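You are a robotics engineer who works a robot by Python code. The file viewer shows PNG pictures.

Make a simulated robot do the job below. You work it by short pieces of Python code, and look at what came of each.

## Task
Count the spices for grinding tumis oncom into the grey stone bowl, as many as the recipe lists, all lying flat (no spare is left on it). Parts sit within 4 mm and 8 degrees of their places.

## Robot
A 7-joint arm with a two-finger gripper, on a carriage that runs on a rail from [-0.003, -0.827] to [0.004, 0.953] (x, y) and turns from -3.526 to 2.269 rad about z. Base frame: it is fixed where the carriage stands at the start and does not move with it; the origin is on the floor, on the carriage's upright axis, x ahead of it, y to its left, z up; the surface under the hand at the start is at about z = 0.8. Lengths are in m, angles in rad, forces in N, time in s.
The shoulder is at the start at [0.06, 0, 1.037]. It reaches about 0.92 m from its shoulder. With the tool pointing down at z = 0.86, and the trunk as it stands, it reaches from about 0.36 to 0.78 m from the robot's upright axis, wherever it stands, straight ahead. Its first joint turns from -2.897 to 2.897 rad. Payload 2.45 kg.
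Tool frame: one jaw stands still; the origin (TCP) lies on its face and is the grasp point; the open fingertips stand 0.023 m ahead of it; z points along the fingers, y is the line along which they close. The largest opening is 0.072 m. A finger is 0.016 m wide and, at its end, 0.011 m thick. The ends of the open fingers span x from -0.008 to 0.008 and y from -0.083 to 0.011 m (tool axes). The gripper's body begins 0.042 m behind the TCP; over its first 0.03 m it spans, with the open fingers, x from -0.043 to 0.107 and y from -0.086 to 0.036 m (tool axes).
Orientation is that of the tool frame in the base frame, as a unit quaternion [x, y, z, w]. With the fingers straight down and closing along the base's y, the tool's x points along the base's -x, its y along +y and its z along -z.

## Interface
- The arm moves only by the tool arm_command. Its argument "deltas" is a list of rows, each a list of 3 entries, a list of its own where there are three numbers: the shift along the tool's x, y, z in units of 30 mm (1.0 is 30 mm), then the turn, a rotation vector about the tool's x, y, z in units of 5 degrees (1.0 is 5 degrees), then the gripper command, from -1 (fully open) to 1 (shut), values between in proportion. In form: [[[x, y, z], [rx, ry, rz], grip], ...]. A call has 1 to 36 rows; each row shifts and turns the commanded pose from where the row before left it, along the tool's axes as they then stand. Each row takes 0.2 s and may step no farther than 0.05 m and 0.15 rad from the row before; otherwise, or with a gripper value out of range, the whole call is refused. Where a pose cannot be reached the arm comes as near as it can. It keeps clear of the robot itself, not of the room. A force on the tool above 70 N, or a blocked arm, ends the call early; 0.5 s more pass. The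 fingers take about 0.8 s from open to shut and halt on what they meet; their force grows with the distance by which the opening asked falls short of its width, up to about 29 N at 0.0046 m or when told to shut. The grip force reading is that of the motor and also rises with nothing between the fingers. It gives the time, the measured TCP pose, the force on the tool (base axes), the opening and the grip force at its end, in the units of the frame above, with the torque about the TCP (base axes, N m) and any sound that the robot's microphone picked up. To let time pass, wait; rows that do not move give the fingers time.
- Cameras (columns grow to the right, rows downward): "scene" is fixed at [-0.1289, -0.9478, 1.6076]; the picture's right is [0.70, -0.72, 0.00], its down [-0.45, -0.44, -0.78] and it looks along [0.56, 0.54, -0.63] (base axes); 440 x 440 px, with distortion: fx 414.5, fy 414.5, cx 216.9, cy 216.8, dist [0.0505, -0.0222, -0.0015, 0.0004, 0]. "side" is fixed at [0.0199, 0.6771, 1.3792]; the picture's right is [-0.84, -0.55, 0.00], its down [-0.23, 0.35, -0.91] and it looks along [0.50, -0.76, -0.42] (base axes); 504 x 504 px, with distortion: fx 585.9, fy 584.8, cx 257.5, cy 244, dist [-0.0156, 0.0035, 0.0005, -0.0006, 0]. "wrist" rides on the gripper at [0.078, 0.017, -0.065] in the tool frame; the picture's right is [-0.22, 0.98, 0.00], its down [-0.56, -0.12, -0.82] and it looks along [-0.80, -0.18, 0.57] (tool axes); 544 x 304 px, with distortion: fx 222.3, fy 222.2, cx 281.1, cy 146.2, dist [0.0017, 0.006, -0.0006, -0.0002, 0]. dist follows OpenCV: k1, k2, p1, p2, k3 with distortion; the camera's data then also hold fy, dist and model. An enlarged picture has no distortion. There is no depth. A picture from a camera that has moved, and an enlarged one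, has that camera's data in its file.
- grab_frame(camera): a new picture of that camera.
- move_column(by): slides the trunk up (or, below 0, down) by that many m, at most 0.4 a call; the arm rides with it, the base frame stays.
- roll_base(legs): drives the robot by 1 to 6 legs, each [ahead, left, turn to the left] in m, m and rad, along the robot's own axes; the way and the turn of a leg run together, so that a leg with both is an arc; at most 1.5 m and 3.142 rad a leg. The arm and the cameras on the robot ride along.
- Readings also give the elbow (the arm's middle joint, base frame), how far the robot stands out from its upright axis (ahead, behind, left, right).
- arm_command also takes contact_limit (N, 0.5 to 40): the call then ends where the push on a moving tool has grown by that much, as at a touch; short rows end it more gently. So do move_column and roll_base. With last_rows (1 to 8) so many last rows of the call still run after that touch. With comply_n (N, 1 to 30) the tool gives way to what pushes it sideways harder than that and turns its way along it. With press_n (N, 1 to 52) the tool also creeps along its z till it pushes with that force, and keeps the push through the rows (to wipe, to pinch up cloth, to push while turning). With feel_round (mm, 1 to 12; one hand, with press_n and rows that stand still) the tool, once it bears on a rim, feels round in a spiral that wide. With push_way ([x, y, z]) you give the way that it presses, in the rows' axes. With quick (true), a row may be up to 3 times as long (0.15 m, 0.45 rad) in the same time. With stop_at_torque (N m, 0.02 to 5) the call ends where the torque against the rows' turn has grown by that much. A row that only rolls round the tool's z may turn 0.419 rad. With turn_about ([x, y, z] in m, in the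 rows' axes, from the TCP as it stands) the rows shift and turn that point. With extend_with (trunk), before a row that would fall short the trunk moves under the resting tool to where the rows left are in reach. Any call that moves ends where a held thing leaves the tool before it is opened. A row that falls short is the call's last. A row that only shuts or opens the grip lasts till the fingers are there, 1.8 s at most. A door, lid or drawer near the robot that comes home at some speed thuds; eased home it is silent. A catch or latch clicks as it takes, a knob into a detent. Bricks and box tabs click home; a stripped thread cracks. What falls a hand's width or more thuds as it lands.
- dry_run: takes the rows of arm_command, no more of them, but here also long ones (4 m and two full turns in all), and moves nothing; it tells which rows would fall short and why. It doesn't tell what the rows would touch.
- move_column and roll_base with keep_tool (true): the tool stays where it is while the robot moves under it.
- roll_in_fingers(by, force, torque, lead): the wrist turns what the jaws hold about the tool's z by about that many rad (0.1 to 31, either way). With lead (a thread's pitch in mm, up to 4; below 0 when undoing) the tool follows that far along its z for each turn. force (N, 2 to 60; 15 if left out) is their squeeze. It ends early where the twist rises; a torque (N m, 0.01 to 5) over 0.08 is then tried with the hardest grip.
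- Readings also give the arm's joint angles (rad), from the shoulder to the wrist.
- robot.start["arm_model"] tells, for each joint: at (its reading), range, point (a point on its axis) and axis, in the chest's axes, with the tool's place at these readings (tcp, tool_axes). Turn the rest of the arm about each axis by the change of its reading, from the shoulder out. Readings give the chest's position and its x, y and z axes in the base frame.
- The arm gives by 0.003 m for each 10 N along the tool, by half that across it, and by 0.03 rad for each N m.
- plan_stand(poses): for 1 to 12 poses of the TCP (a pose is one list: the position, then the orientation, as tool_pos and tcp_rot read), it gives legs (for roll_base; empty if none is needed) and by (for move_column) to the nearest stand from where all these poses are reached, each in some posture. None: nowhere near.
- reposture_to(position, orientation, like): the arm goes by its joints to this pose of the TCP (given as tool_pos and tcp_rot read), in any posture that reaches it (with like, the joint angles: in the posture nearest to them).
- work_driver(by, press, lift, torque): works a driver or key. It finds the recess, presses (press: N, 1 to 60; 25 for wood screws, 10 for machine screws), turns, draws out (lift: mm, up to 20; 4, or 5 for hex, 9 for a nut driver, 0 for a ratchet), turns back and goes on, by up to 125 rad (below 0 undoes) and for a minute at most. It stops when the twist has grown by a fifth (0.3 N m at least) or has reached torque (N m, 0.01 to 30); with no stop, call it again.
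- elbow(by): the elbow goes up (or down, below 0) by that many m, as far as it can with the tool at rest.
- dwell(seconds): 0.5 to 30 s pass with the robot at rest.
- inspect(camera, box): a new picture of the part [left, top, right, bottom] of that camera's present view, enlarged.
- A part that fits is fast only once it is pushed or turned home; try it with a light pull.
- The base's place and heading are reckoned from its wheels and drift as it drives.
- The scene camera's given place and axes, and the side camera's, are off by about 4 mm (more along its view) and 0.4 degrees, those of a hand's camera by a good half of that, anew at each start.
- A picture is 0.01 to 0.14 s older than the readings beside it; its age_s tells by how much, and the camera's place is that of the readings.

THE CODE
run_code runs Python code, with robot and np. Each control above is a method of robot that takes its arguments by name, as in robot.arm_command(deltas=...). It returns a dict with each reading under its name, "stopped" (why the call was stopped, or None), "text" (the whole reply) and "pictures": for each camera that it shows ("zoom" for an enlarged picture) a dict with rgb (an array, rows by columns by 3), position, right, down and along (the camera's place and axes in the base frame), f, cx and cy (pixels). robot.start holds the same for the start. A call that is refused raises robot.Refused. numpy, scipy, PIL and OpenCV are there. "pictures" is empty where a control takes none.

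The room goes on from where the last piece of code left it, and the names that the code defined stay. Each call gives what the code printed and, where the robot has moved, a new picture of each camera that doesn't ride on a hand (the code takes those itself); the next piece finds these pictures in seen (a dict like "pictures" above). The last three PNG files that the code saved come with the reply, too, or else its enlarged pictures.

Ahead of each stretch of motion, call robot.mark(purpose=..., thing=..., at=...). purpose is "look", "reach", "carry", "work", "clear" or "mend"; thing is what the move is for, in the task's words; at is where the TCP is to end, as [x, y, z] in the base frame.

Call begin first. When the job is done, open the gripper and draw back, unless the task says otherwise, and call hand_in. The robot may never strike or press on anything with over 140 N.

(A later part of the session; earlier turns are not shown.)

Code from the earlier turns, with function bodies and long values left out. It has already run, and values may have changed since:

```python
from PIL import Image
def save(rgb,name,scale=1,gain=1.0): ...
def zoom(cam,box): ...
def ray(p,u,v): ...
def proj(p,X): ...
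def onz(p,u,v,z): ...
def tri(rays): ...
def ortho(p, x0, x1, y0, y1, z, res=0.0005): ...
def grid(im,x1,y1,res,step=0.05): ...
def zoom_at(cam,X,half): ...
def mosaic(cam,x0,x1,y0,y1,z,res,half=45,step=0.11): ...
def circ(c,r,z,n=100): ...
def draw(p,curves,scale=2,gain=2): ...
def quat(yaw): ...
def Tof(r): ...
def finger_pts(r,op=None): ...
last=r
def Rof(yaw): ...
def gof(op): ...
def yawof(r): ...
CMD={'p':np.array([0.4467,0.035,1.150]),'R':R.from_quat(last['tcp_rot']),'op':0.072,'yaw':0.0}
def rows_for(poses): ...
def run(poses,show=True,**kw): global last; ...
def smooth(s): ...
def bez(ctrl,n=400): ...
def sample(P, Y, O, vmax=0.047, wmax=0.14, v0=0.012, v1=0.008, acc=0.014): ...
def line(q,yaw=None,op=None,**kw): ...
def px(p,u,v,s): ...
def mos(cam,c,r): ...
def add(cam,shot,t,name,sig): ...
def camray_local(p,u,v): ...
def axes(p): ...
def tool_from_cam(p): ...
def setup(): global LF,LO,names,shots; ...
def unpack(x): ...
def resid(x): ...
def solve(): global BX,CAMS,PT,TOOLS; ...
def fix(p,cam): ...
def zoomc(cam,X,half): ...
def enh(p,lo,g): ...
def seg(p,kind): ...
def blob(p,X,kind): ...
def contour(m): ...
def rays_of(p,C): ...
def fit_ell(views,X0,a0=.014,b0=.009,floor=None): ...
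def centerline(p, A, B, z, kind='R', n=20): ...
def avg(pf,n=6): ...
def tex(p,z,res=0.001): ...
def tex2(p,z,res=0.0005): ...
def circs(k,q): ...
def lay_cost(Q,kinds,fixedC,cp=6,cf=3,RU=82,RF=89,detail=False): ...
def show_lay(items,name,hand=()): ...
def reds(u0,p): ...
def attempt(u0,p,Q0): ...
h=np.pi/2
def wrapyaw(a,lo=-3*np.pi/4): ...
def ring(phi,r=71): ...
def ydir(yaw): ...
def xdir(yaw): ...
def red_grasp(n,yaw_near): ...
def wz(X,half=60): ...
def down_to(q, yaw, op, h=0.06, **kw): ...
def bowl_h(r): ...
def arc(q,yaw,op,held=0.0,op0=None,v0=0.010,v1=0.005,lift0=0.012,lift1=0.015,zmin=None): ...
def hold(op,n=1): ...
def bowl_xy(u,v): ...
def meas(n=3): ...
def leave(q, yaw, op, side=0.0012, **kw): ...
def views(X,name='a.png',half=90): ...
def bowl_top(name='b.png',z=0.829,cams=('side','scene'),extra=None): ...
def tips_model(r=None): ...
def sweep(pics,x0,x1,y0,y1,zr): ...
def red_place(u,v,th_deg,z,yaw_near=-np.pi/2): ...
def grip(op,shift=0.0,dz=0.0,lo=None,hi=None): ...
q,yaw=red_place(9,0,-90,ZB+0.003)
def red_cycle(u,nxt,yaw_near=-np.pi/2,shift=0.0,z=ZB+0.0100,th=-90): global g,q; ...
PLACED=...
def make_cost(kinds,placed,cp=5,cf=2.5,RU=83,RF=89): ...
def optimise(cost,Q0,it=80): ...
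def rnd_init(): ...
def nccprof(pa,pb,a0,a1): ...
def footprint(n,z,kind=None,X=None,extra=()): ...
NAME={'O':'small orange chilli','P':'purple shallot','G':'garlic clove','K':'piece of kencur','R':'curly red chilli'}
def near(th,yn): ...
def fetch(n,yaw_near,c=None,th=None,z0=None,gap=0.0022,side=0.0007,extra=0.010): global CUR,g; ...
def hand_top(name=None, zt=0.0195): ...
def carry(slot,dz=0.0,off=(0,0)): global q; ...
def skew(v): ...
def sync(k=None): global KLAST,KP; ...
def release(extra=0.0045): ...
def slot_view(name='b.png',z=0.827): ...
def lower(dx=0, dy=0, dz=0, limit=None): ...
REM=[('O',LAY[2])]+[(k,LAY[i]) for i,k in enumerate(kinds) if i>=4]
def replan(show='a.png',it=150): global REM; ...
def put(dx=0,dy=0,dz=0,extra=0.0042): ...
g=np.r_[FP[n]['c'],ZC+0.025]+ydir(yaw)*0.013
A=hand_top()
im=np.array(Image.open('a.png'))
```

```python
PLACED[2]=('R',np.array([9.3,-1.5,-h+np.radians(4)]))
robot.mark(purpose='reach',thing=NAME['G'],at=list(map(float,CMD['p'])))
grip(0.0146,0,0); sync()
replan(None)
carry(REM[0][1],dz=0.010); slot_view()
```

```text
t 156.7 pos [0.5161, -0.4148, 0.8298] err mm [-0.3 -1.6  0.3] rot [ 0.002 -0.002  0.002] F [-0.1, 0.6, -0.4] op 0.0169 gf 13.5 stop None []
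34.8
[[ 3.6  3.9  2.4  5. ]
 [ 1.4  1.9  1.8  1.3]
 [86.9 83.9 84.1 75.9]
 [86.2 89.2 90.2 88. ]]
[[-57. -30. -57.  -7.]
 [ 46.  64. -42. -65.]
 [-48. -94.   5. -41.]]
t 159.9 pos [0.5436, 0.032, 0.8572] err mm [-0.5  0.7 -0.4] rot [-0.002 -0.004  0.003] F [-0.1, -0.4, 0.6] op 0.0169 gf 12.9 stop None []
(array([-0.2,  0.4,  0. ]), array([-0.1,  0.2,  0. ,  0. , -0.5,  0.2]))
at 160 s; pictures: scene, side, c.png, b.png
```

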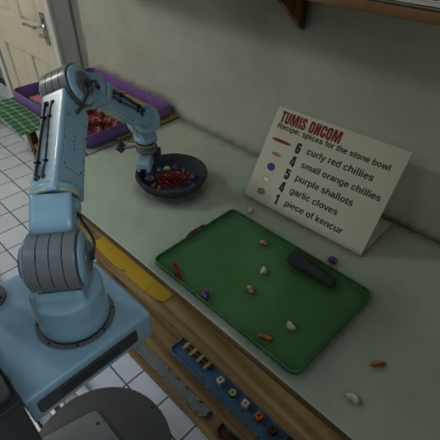

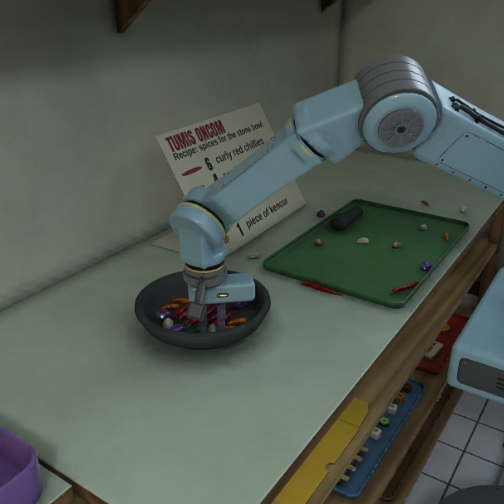

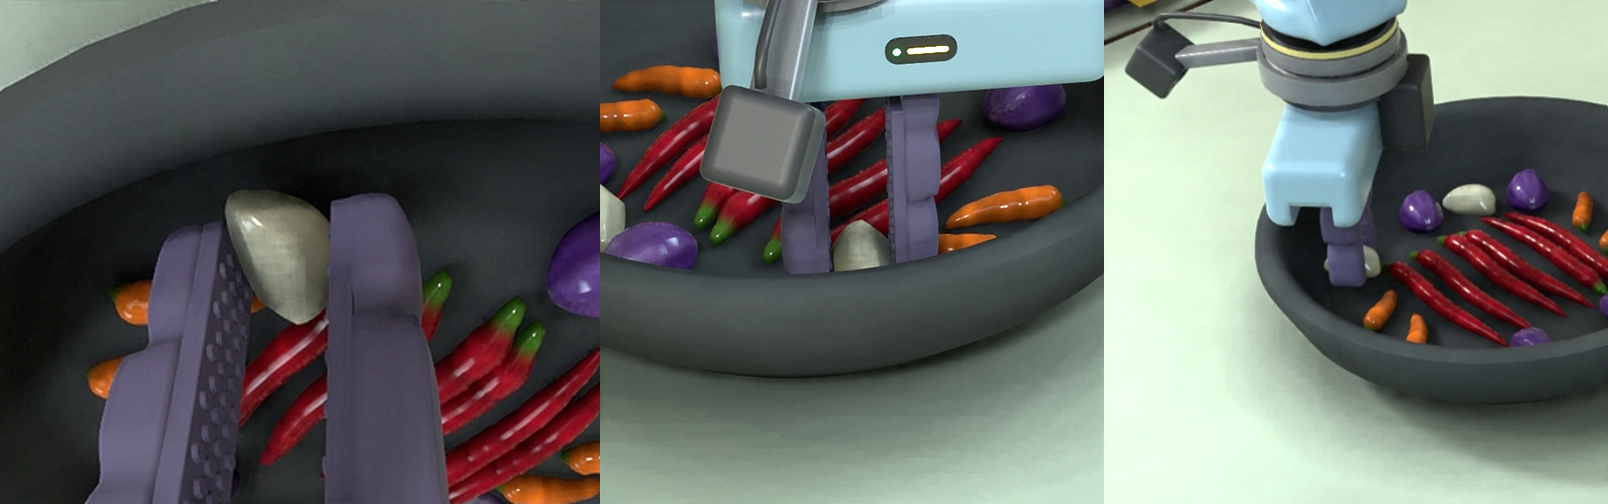

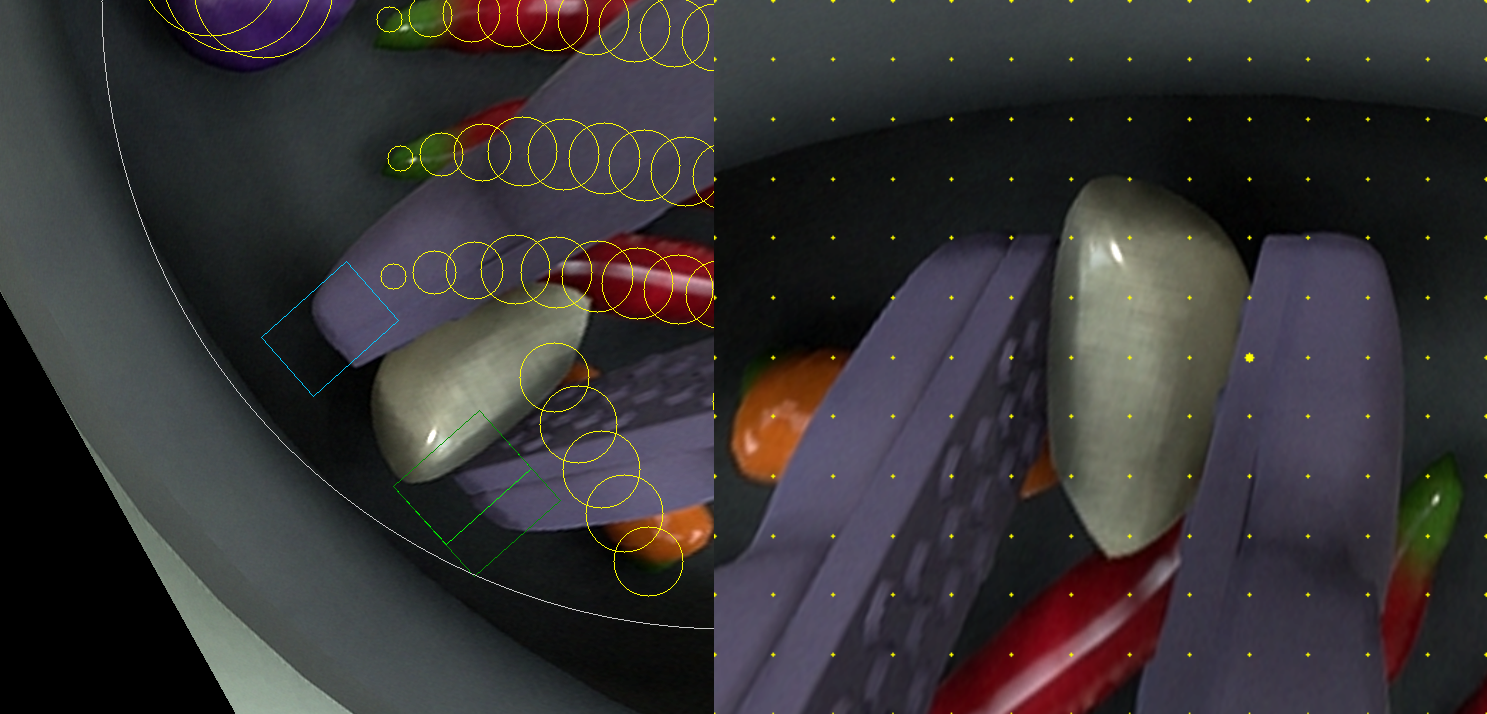

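```python
def lower(dx=0,dy=0,dz=0,dyaw=0):
    y0=CMD['yaw']; y1=y0+np.radians(dyaw); w=(last['opening']+0.0015)/2
    t=q+np.array([dx,dy,dz])/1000+(ydir(y1)-ydir(y0))*w; robot.mark(purpose='carry',thing=NAME[CUR[0]],at=list(map(float,t)))
    d=t-CMD['p']; p=CMD['p'].copy()
    r=run([(p+d*[a,a,b],y0+(y1-y0)*a,CMD['op']) for a,b in((.8,.3),(1,.7),(1,1))]); sync(); return r
def put(dx=0,dy=0,dz=0,extra=0.0042,dyaw=0):
    r=lower(dx,dy,dz,dyaw); assert r['stopped'] is None and r['contact_force'][2]<4, r['contact_force']
    robot.mark(purpose='clear',thing=NAME[CUR[0]],at=list(map(float,CMD['p'])))
    r=run(hold(max(last['opening']+extra,CMD['op']+0.0055))); slot_view('c.png')
    k,s=REM.pop(0); PLACED.append((k,s+[dx,dy,np.radians(dyaw)]))
put(-0.3,-0.3,0.8,extra=0.0036,dyaw=6)
fetch('G4',-101,side=0.0005,gap=0.0029)
```

```text
t 160.8 pos [0.5434, 0.0312, 0.847] err mm [ 0.3 -0.5 -1.4] rot [ 0.002 -0.001  0.002] F [0.3, 0.0, 0.0] op 0.0169 gf 13.2 stop None []
t 161.6 pos [0.5434, 0.0312, 0.8472] err mm [ 0.3 -0.4 -1. ] rot [ 0.002 -0.001  0.002] F [-0.4, 0.1, 0.7] op 0.0207 gf 0.1 stop None []
G4 [ 0.4196 -0.6589  0.8296] -101.0 20
t 166.0 pos [0.4181, -0.6576, 0.8286] err mm [-1.5  1.3 -1. ] rot [ 0.003  0.005 -0.003] F [1.4, -0.5, 0.1] op 0.0276 gf 0.1 stop None []
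at 166 s; pictures: scene, side, c.png, a.png, b.png
```

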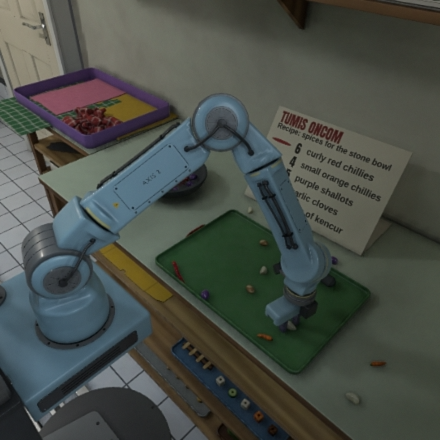

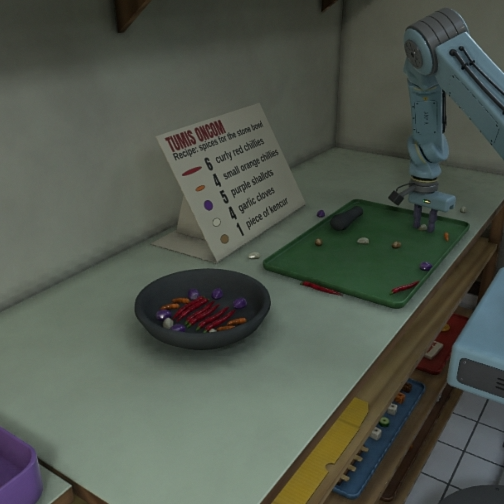

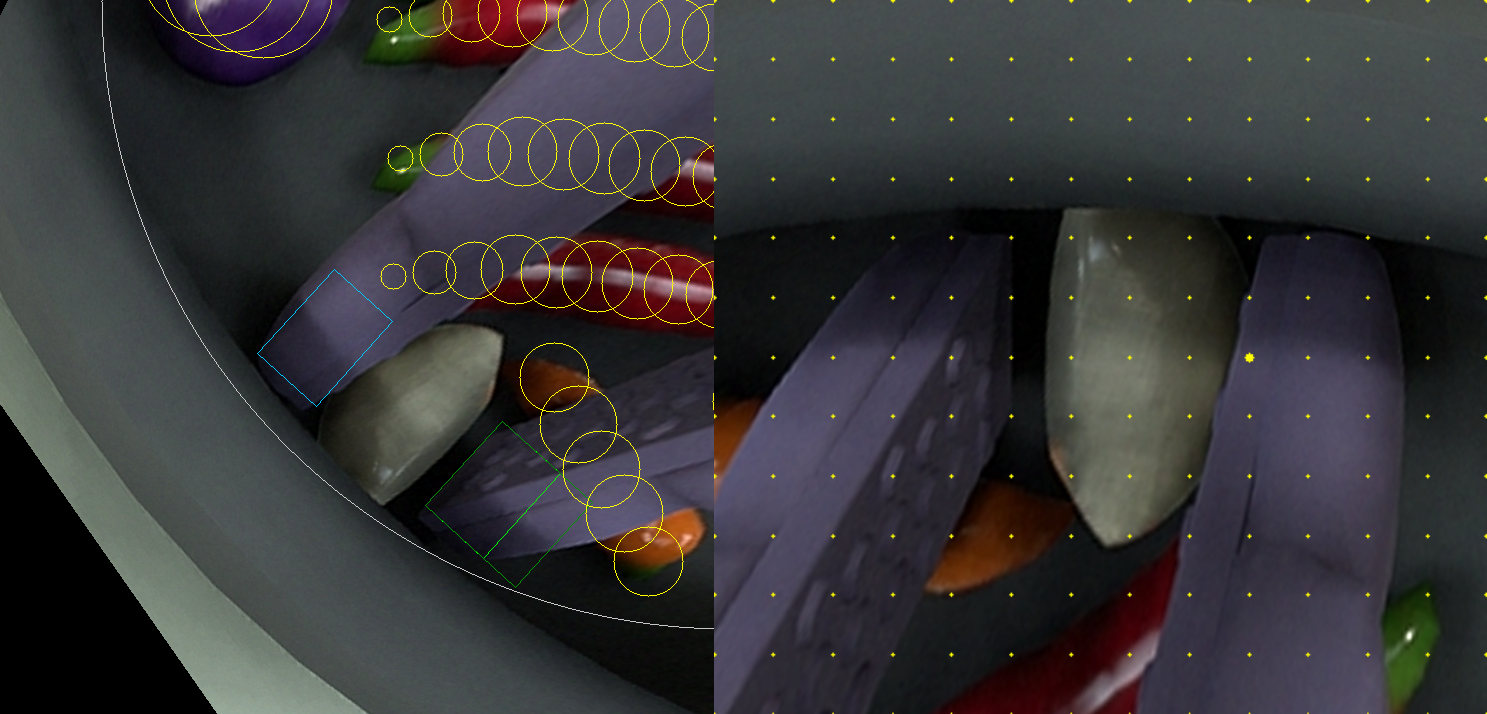

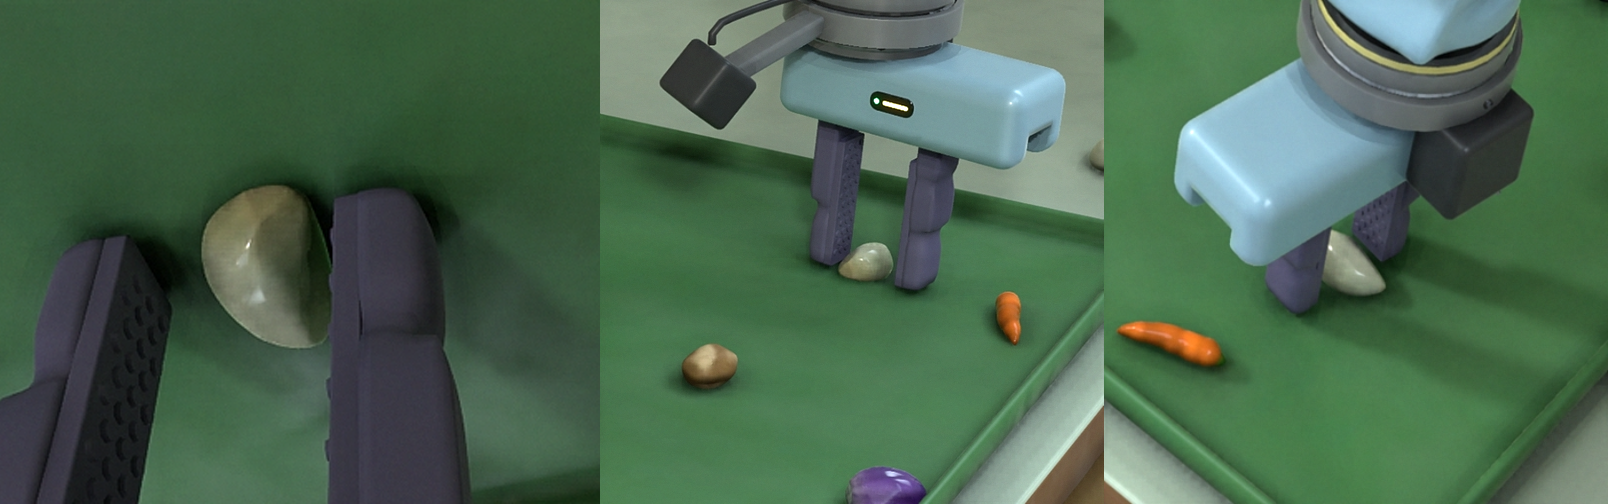

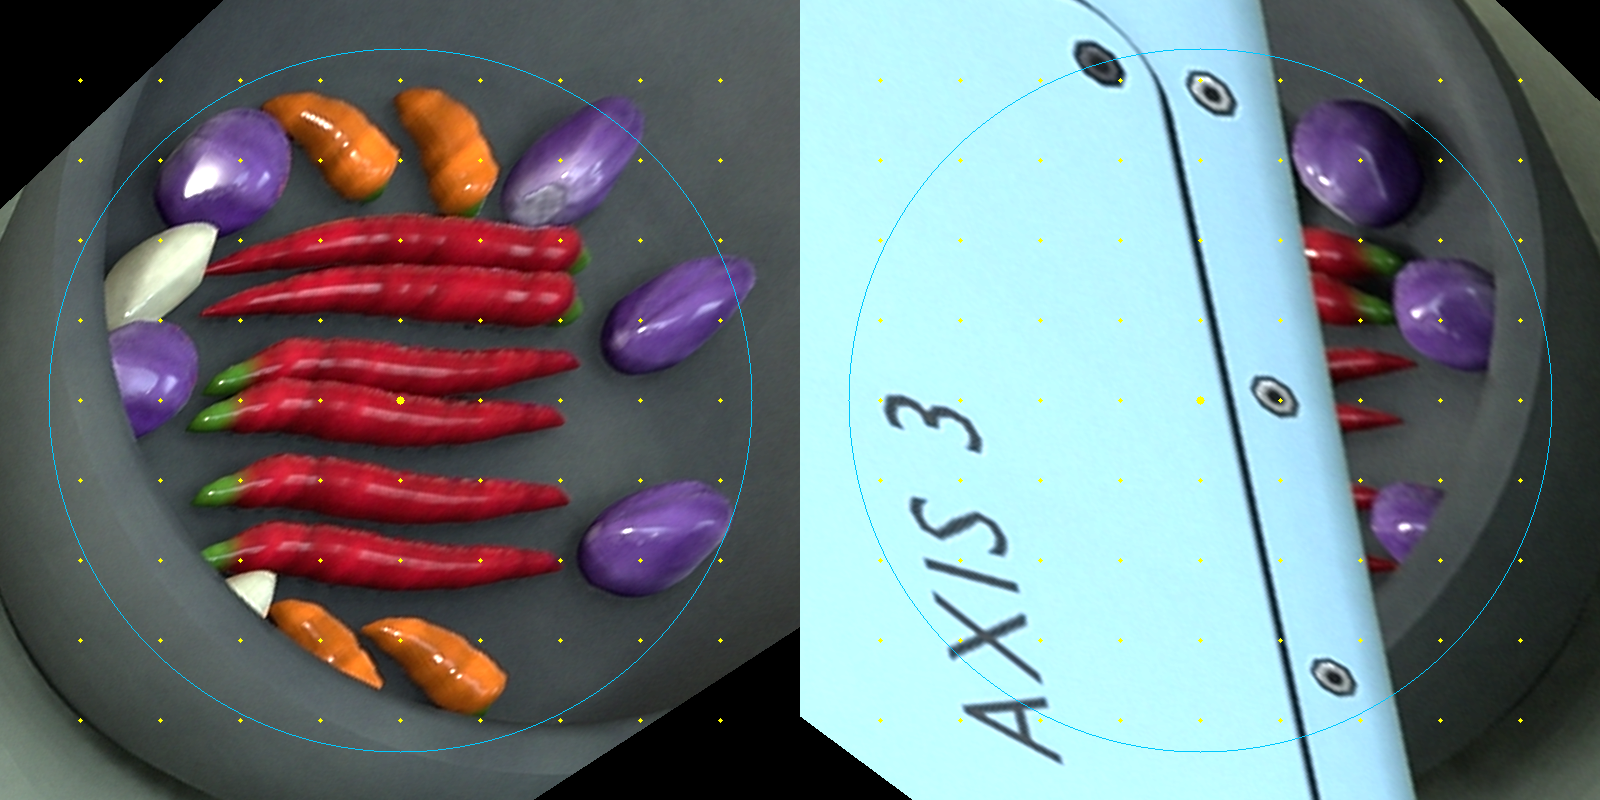

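```python
robot.mark(purpose='reach',thing=NAME['G'],at=list(map(float,CMD['p'])))
A=hand_top(); grip(0.0146,0,0); sync(); save(np.hstack([A,hand_top()]),'a.png')
replan(None)
carry(REM[0][1],dz=0.014); slot_view()
```

```text
t 166.8 pos [0.4177, -0.6575, 0.8289] err mm [-1.4  1.2 -0.7] rot [-0.004 -0.001 -0.003] F [0.9, 0.5, 0.0] op 0.0167 gf 13.5 stop None []
14.5
[[ 3.8  2.4  5. ]
 [ 2.2  1.8  1.3]
 [83.8 84.1 75.9]
 [88.7 90.2 88. ]]
[[-30. -57.  -7.]
 [ 64. -42. -65.]
 [-92.   5. -41.]]
t 171.1 pos [0.5738, 0.0426, 0.8609] err mm [ 0.7  0.  -0.7] rot [ 0.     0.003 -0.004] F [-0.1, -0.5, -0.2] op 0.0167 gf 13.4 stop None []
(array([ 0.2,  0.2, -0.9]), array([ 0.2,  0.1, -0.5, -0.2,  0.6, -0.3]))
at 171 s; pictures: scene, side, a.png, c.png, b.png
```

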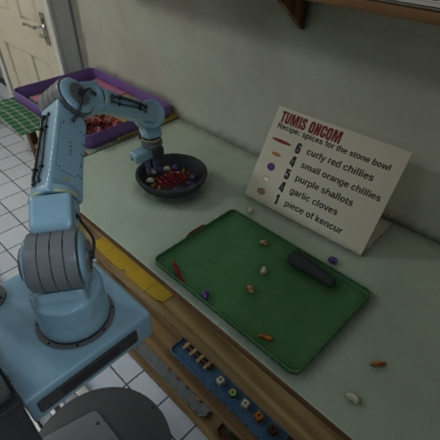

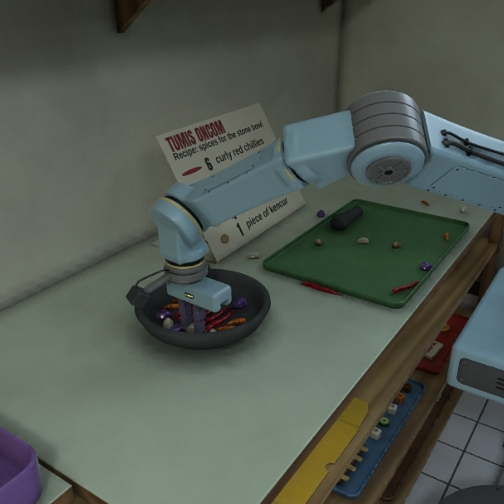

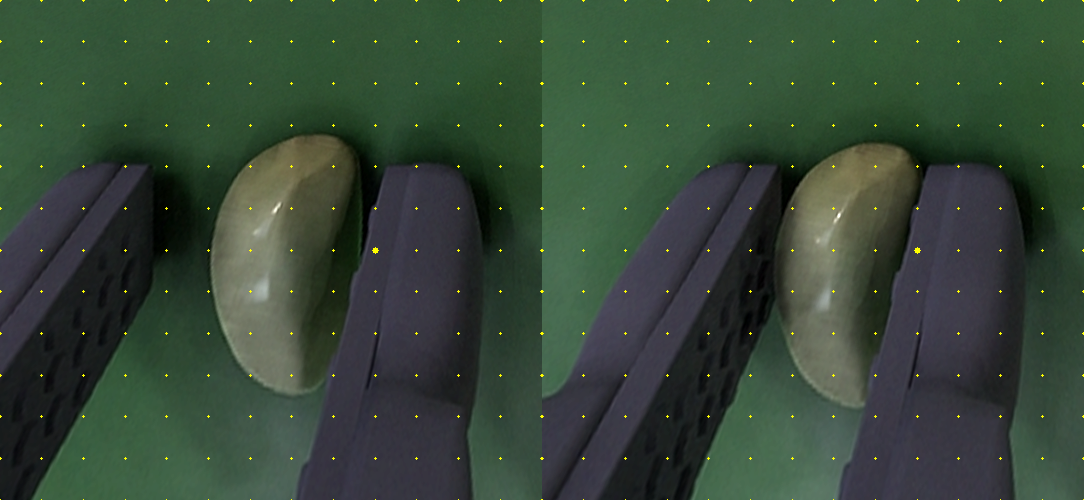

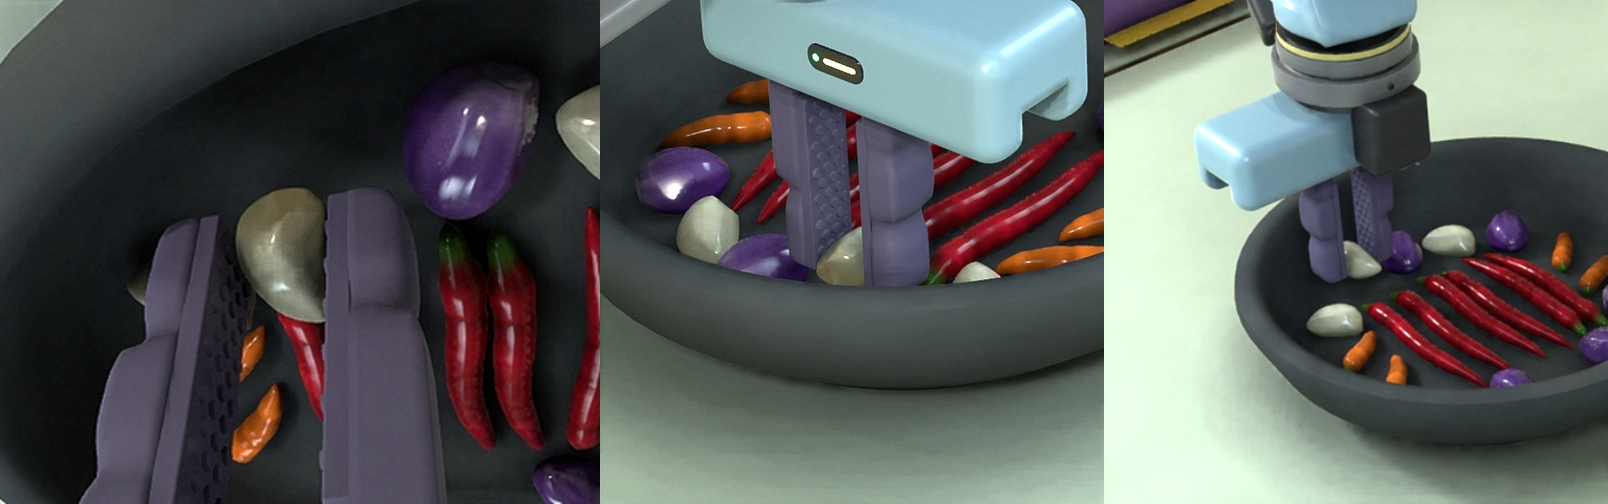

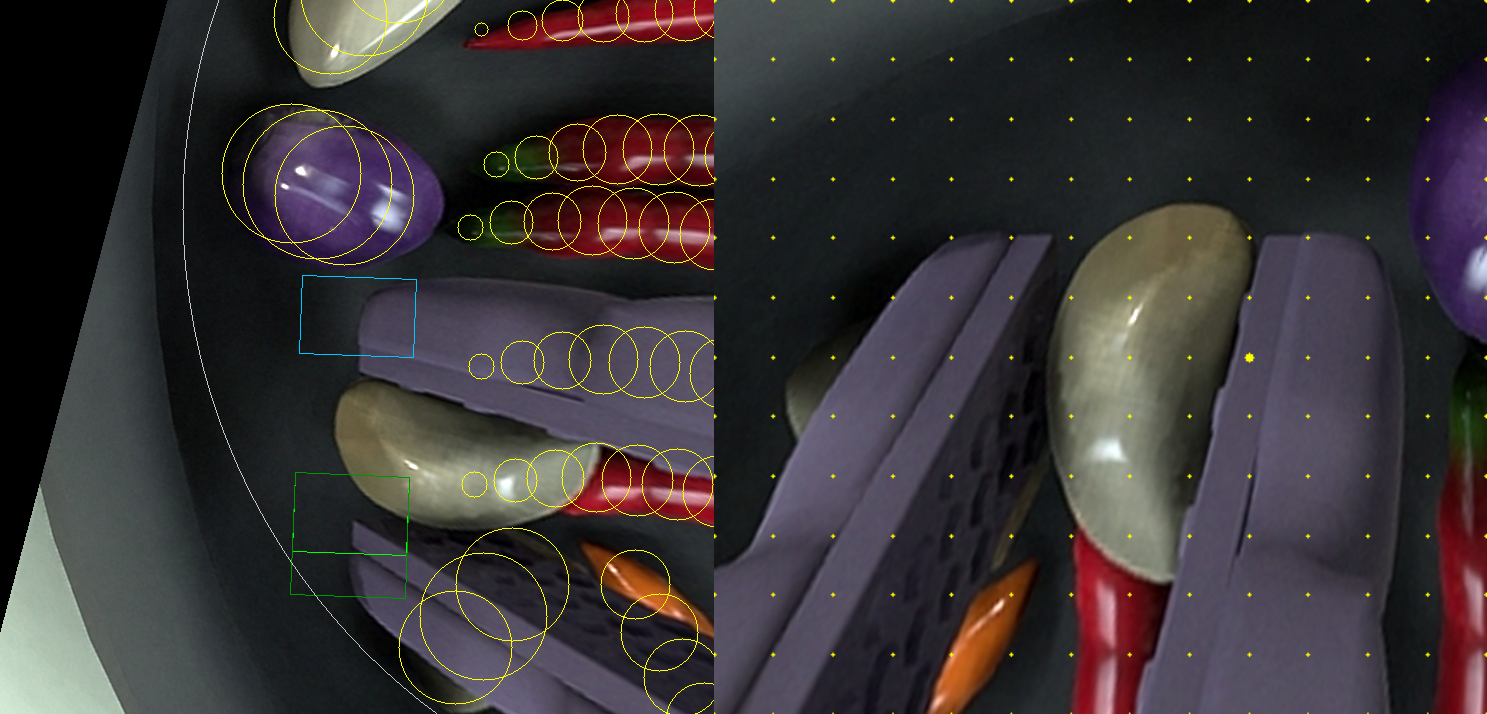

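```python
put(-0.7,3.0,1.2,extra=0.0036)
PLACED[-1][1][1]-=1.5
fetch('G3',27,side=0.0005,gap=0.0029)
```

```text
t 171.9 pos [0.5728, 0.0461, 0.8499] err mm [0.4 0.5 1.1] rot [ 0.     0.003 -0.004] F [-0.1, 0.2, -0.4] op 0.0167 gf 13.1 stop None []
t 172.7 pos [0.5726, 0.0462, 0.85] err mm [-0.   0.6  1. ] rot [-0.001  0.004  0.005] F [-0.1, -0.1, -0.5] op 0.021 gf 0.1 stop None []
G3 [ 0.4926 -0.4913  0.8296] 27.0 20
t 177.1 pos [0.4932, -0.4914, 0.828] err mm [ 0.6 -0.1 -1.6] rot [ 0.003  0.005 -0.   ] F [0.6, -0.2, -0.1] op 0.0274 gf 0.1 stop None []
at 177 s; pictures: scene, side, c.png, a.png, b.png
```

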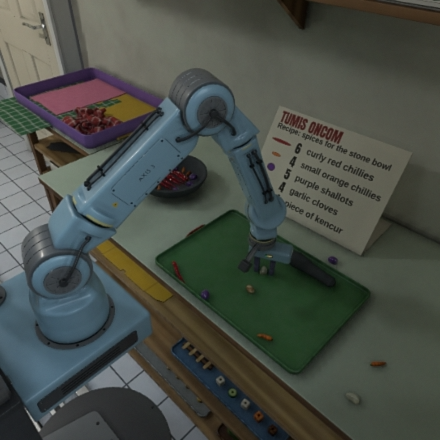

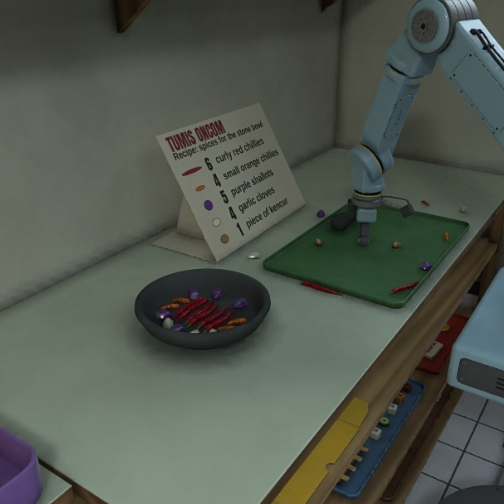

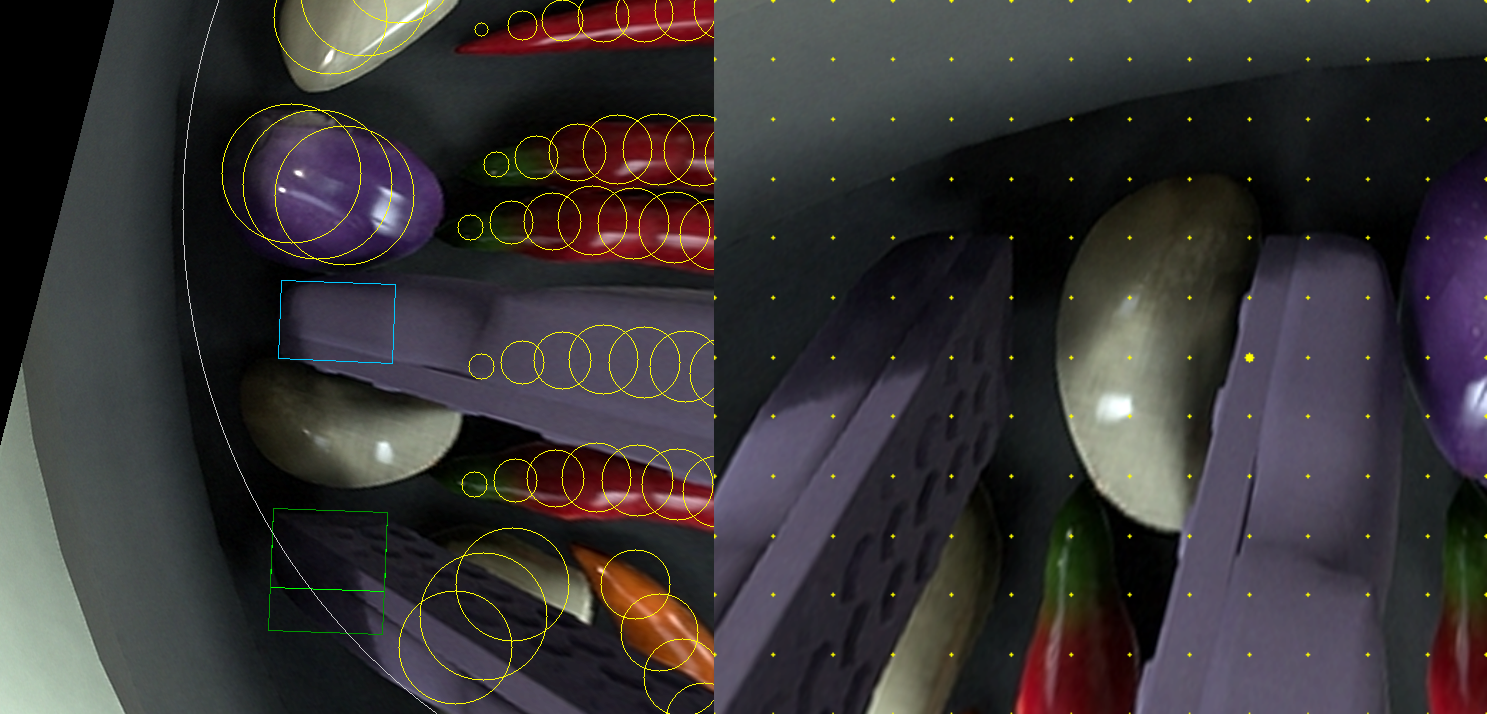

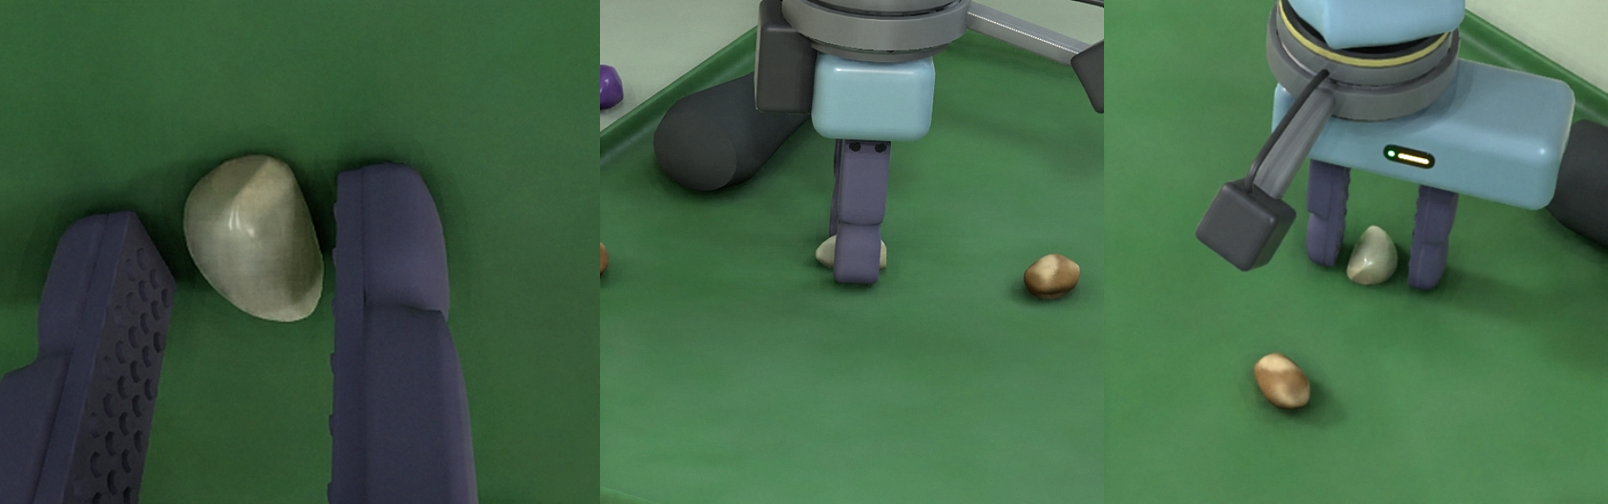

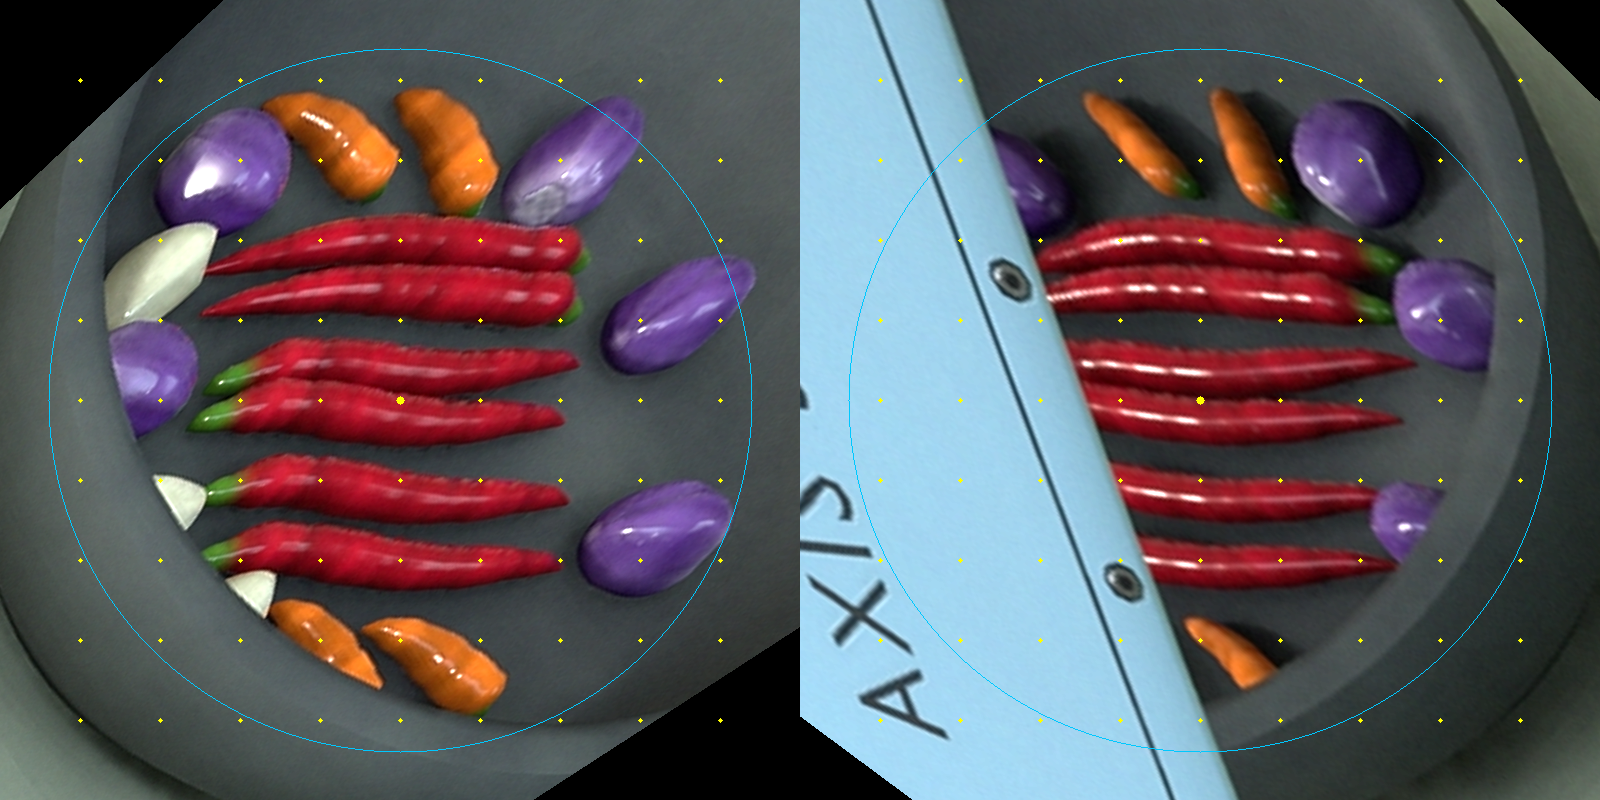

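```python
ks=[k for k,_ in REM]; cst=make_cost(ks,PLACED); out=[]
for y0 in np.radians(np.arange(-150,70,20)):
    for y1 in np.radians([-140,-40,20]):
        Q0=np.array([REM[0][1],REM[1][1]]); Q0[0,2]=y0; Q0[1,2]=y1; out.append(optimise(cst,Q0,60))
out.sort(key=lambda s:s[0]); seen_=[]
for f_,Q_ in out[:14]:
    key=tuple(np.c_[Q_[:,:2],np.degrees(Q_[:,2])].round(0).ravel())
    if key not in seen_: seen_.append(key); print(round(f_,1),np.array(key),cst(Q_[None],True).round(1).ravel())
robot.mark(purpose='reach',thing=NAME['G'],at=list(map(float,CMD['p'])))
A=hand_top(); grip(0.0146,-0.0022,0.0006); sync(); save(np.hstack([A,hand_top()]),'a.png')
```

```text
5.9 [ -57.  -43. -185.   -8.  -68. -158.] [ 2.9  1.9 84.1 90.   5.   2.5 79.2 89. ]
6.0 [ -57.  -43. -185.   -7.  -66.   27.] [ 2.9  1.9 84.1 90.   4.7  2.5 76.7 89. ]
7.4 [ -57.  -43. -185.   -7.  -66.   -9.] [ 2.9  1.9 84.1 90.   4.   2.  75.2 89.6]
8.2 [ -58.  -40.   -3.   -8.  -68. -157.] [ 2.5  1.9 83.1 90.7  5.   2.5 79.2 89. ]
8.2 [ -58.  -40.   -3.   -8.  -68. -158.] [ 2.5  1.9 83.1 90.7  5.   2.5 79.2 89. ]
8.3 [-58. -40.  -3.  -7. -66.  27.] [ 2.5  1.9 83.1 90.7  4.7  2.5 76.7 89. ]
8.6 [ -57.  -42.    5.   -8.  -68. -158.] [ 2.4  1.8 84.1 90.2  5.   2.5 79.2 89. ]
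8.7 [-57. -42.   5.  -7. -66.  27.] [ 2.4  1.8 84.1 90.2  4.7  2.5 76.7 89. ]
12.3 [-58. -40.  -3.  -7. -65. -41.] [ 2.5  1.9 83.1 90.7  5.   1.3 75.9 88. ]
12.6 [-57. -42.   5.  -7. -65. -41.] [ 2.4  1.8 84.1 90.2  5.1  1.3 75.9 88. ]
t 178.0 pos [0.4934, -0.4928, 0.8303] err mm [-0.1  0.5  1.1] rot [-0.003 -0.003 -0.   ] F [1.2, -0.1, 0.0] op 0.017 gf 13.4 stop None []
at 178 s; pictures: scene, side, a.png
```

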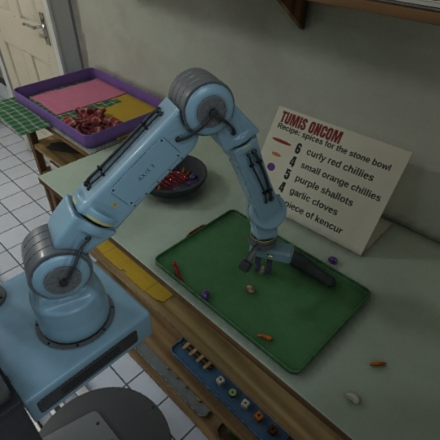

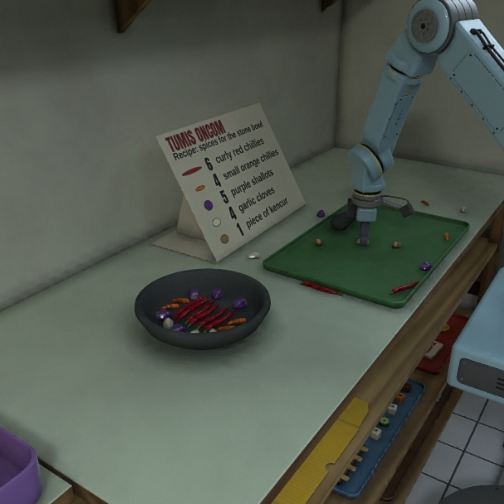

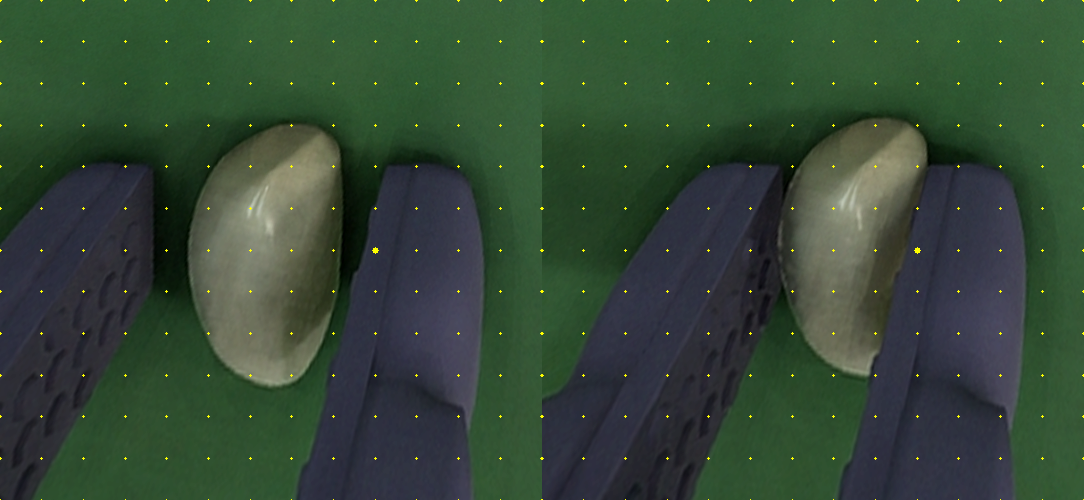

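```python
REM[0]=('G',np.array([-57.5,-41,0.0])); REM[1]=('K',np.array([-7,-66,np.radians(27)]))
carry(REM[0][1],dz=0.014,off=(0.001,0)); slot_view()
```

```text
t 181.2 pos [0.5378, -0.053, 0.8627] err mm [ 0.5 -0.3  1.1] rot [0.002 0.006 0.004] F [-0.4, 0.6, -0.2] op 0.017 gf 13.0 stop None []
(array([0.2, 0.5, 0.9]), array([0. , 0.2, 0.5, 0.6, 0.6, 0.4]))
at 181 s; pictures: scene, side, c.png, b.png
```

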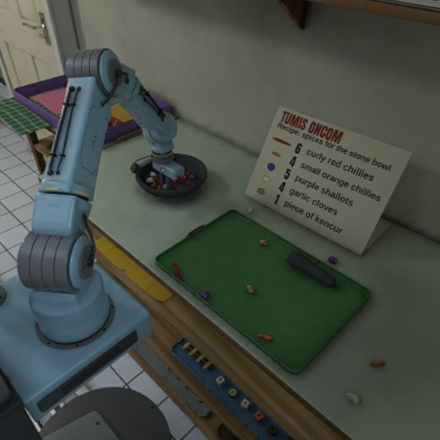

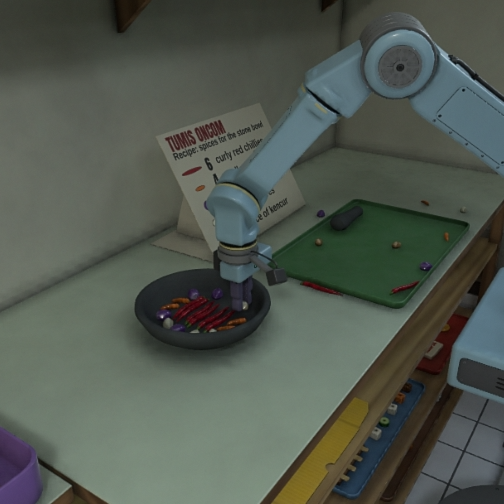

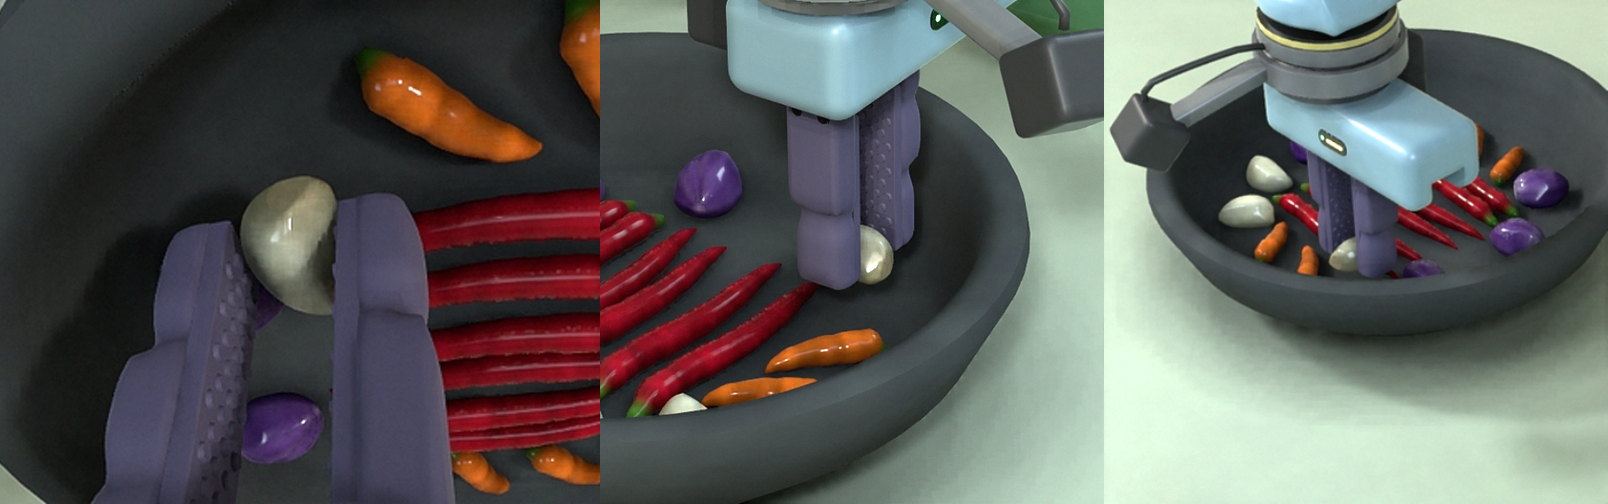

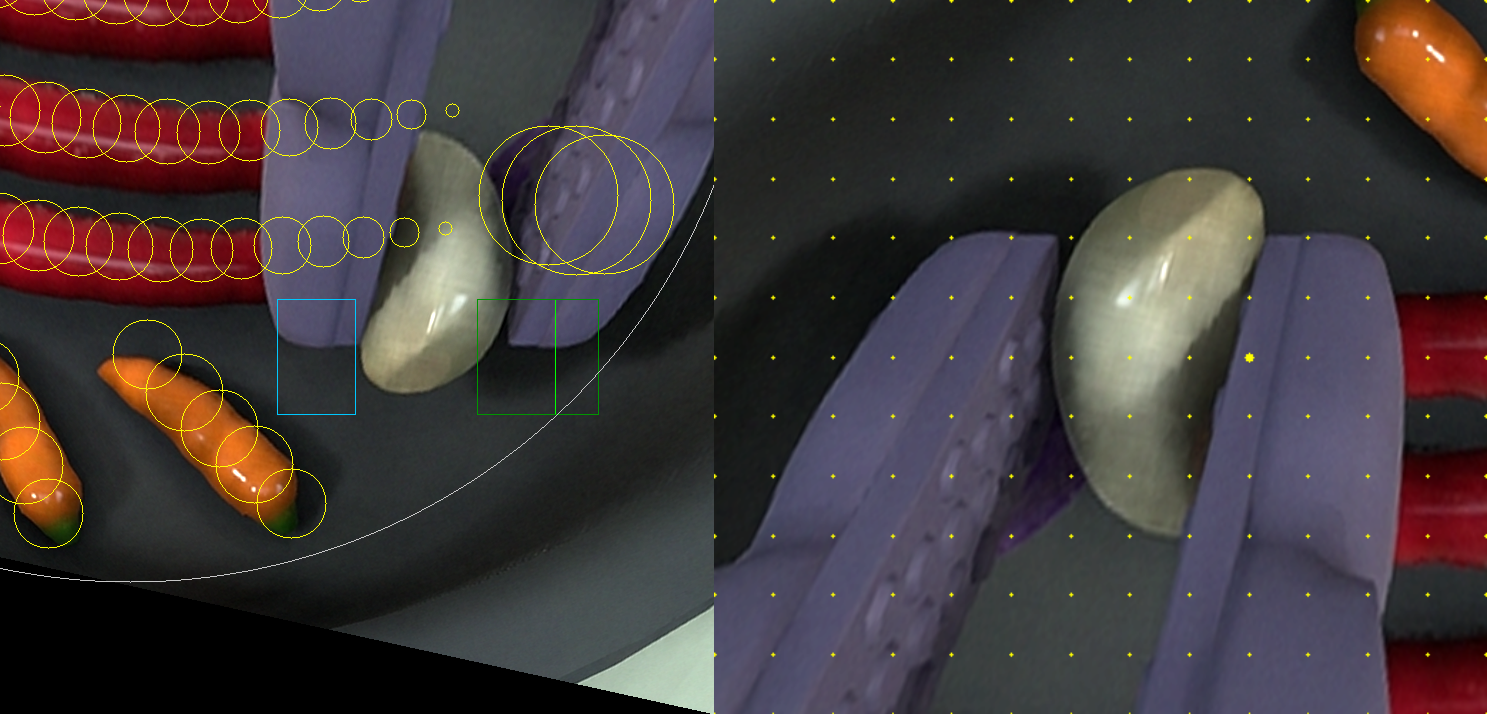

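```python
put(-1.2,0,1.0,extra=0.0036,dyaw=5)
fetch('K2',60,side=0.0005,gap=0.0027)
```

```text
t 182.1 pos [0.5344, -0.053, 0.8497] err mm [-0.9 -0.3  1.1] rot [-0.002 -0.     0.001] F [0.5, -1.1, 0.0] op 0.017 gf 13.5 stop None []
t 182.8 pos [0.5346, -0.0529, 0.8496] err mm [-0.7 -0.2  0.8] rot [-0.002 -0.     0.001] F [0.8, -0.3, -0.3] op 0.021 gf 0.2 stop None []
K2 [ 0.4128 -0.5164  0.83  ] 76.0 16
t 186.4 pos [0.413, -0.5178, 0.8318] err mm [ 0.2 -1.4  1.8] rot [ 0.004  0.001 -0.004] F [-0.1, -0.1, -0.1] op 0.0275 gf 0.0 stop None []
at 186 s; pictures: scene, side, c.png, a.png, b.png
```

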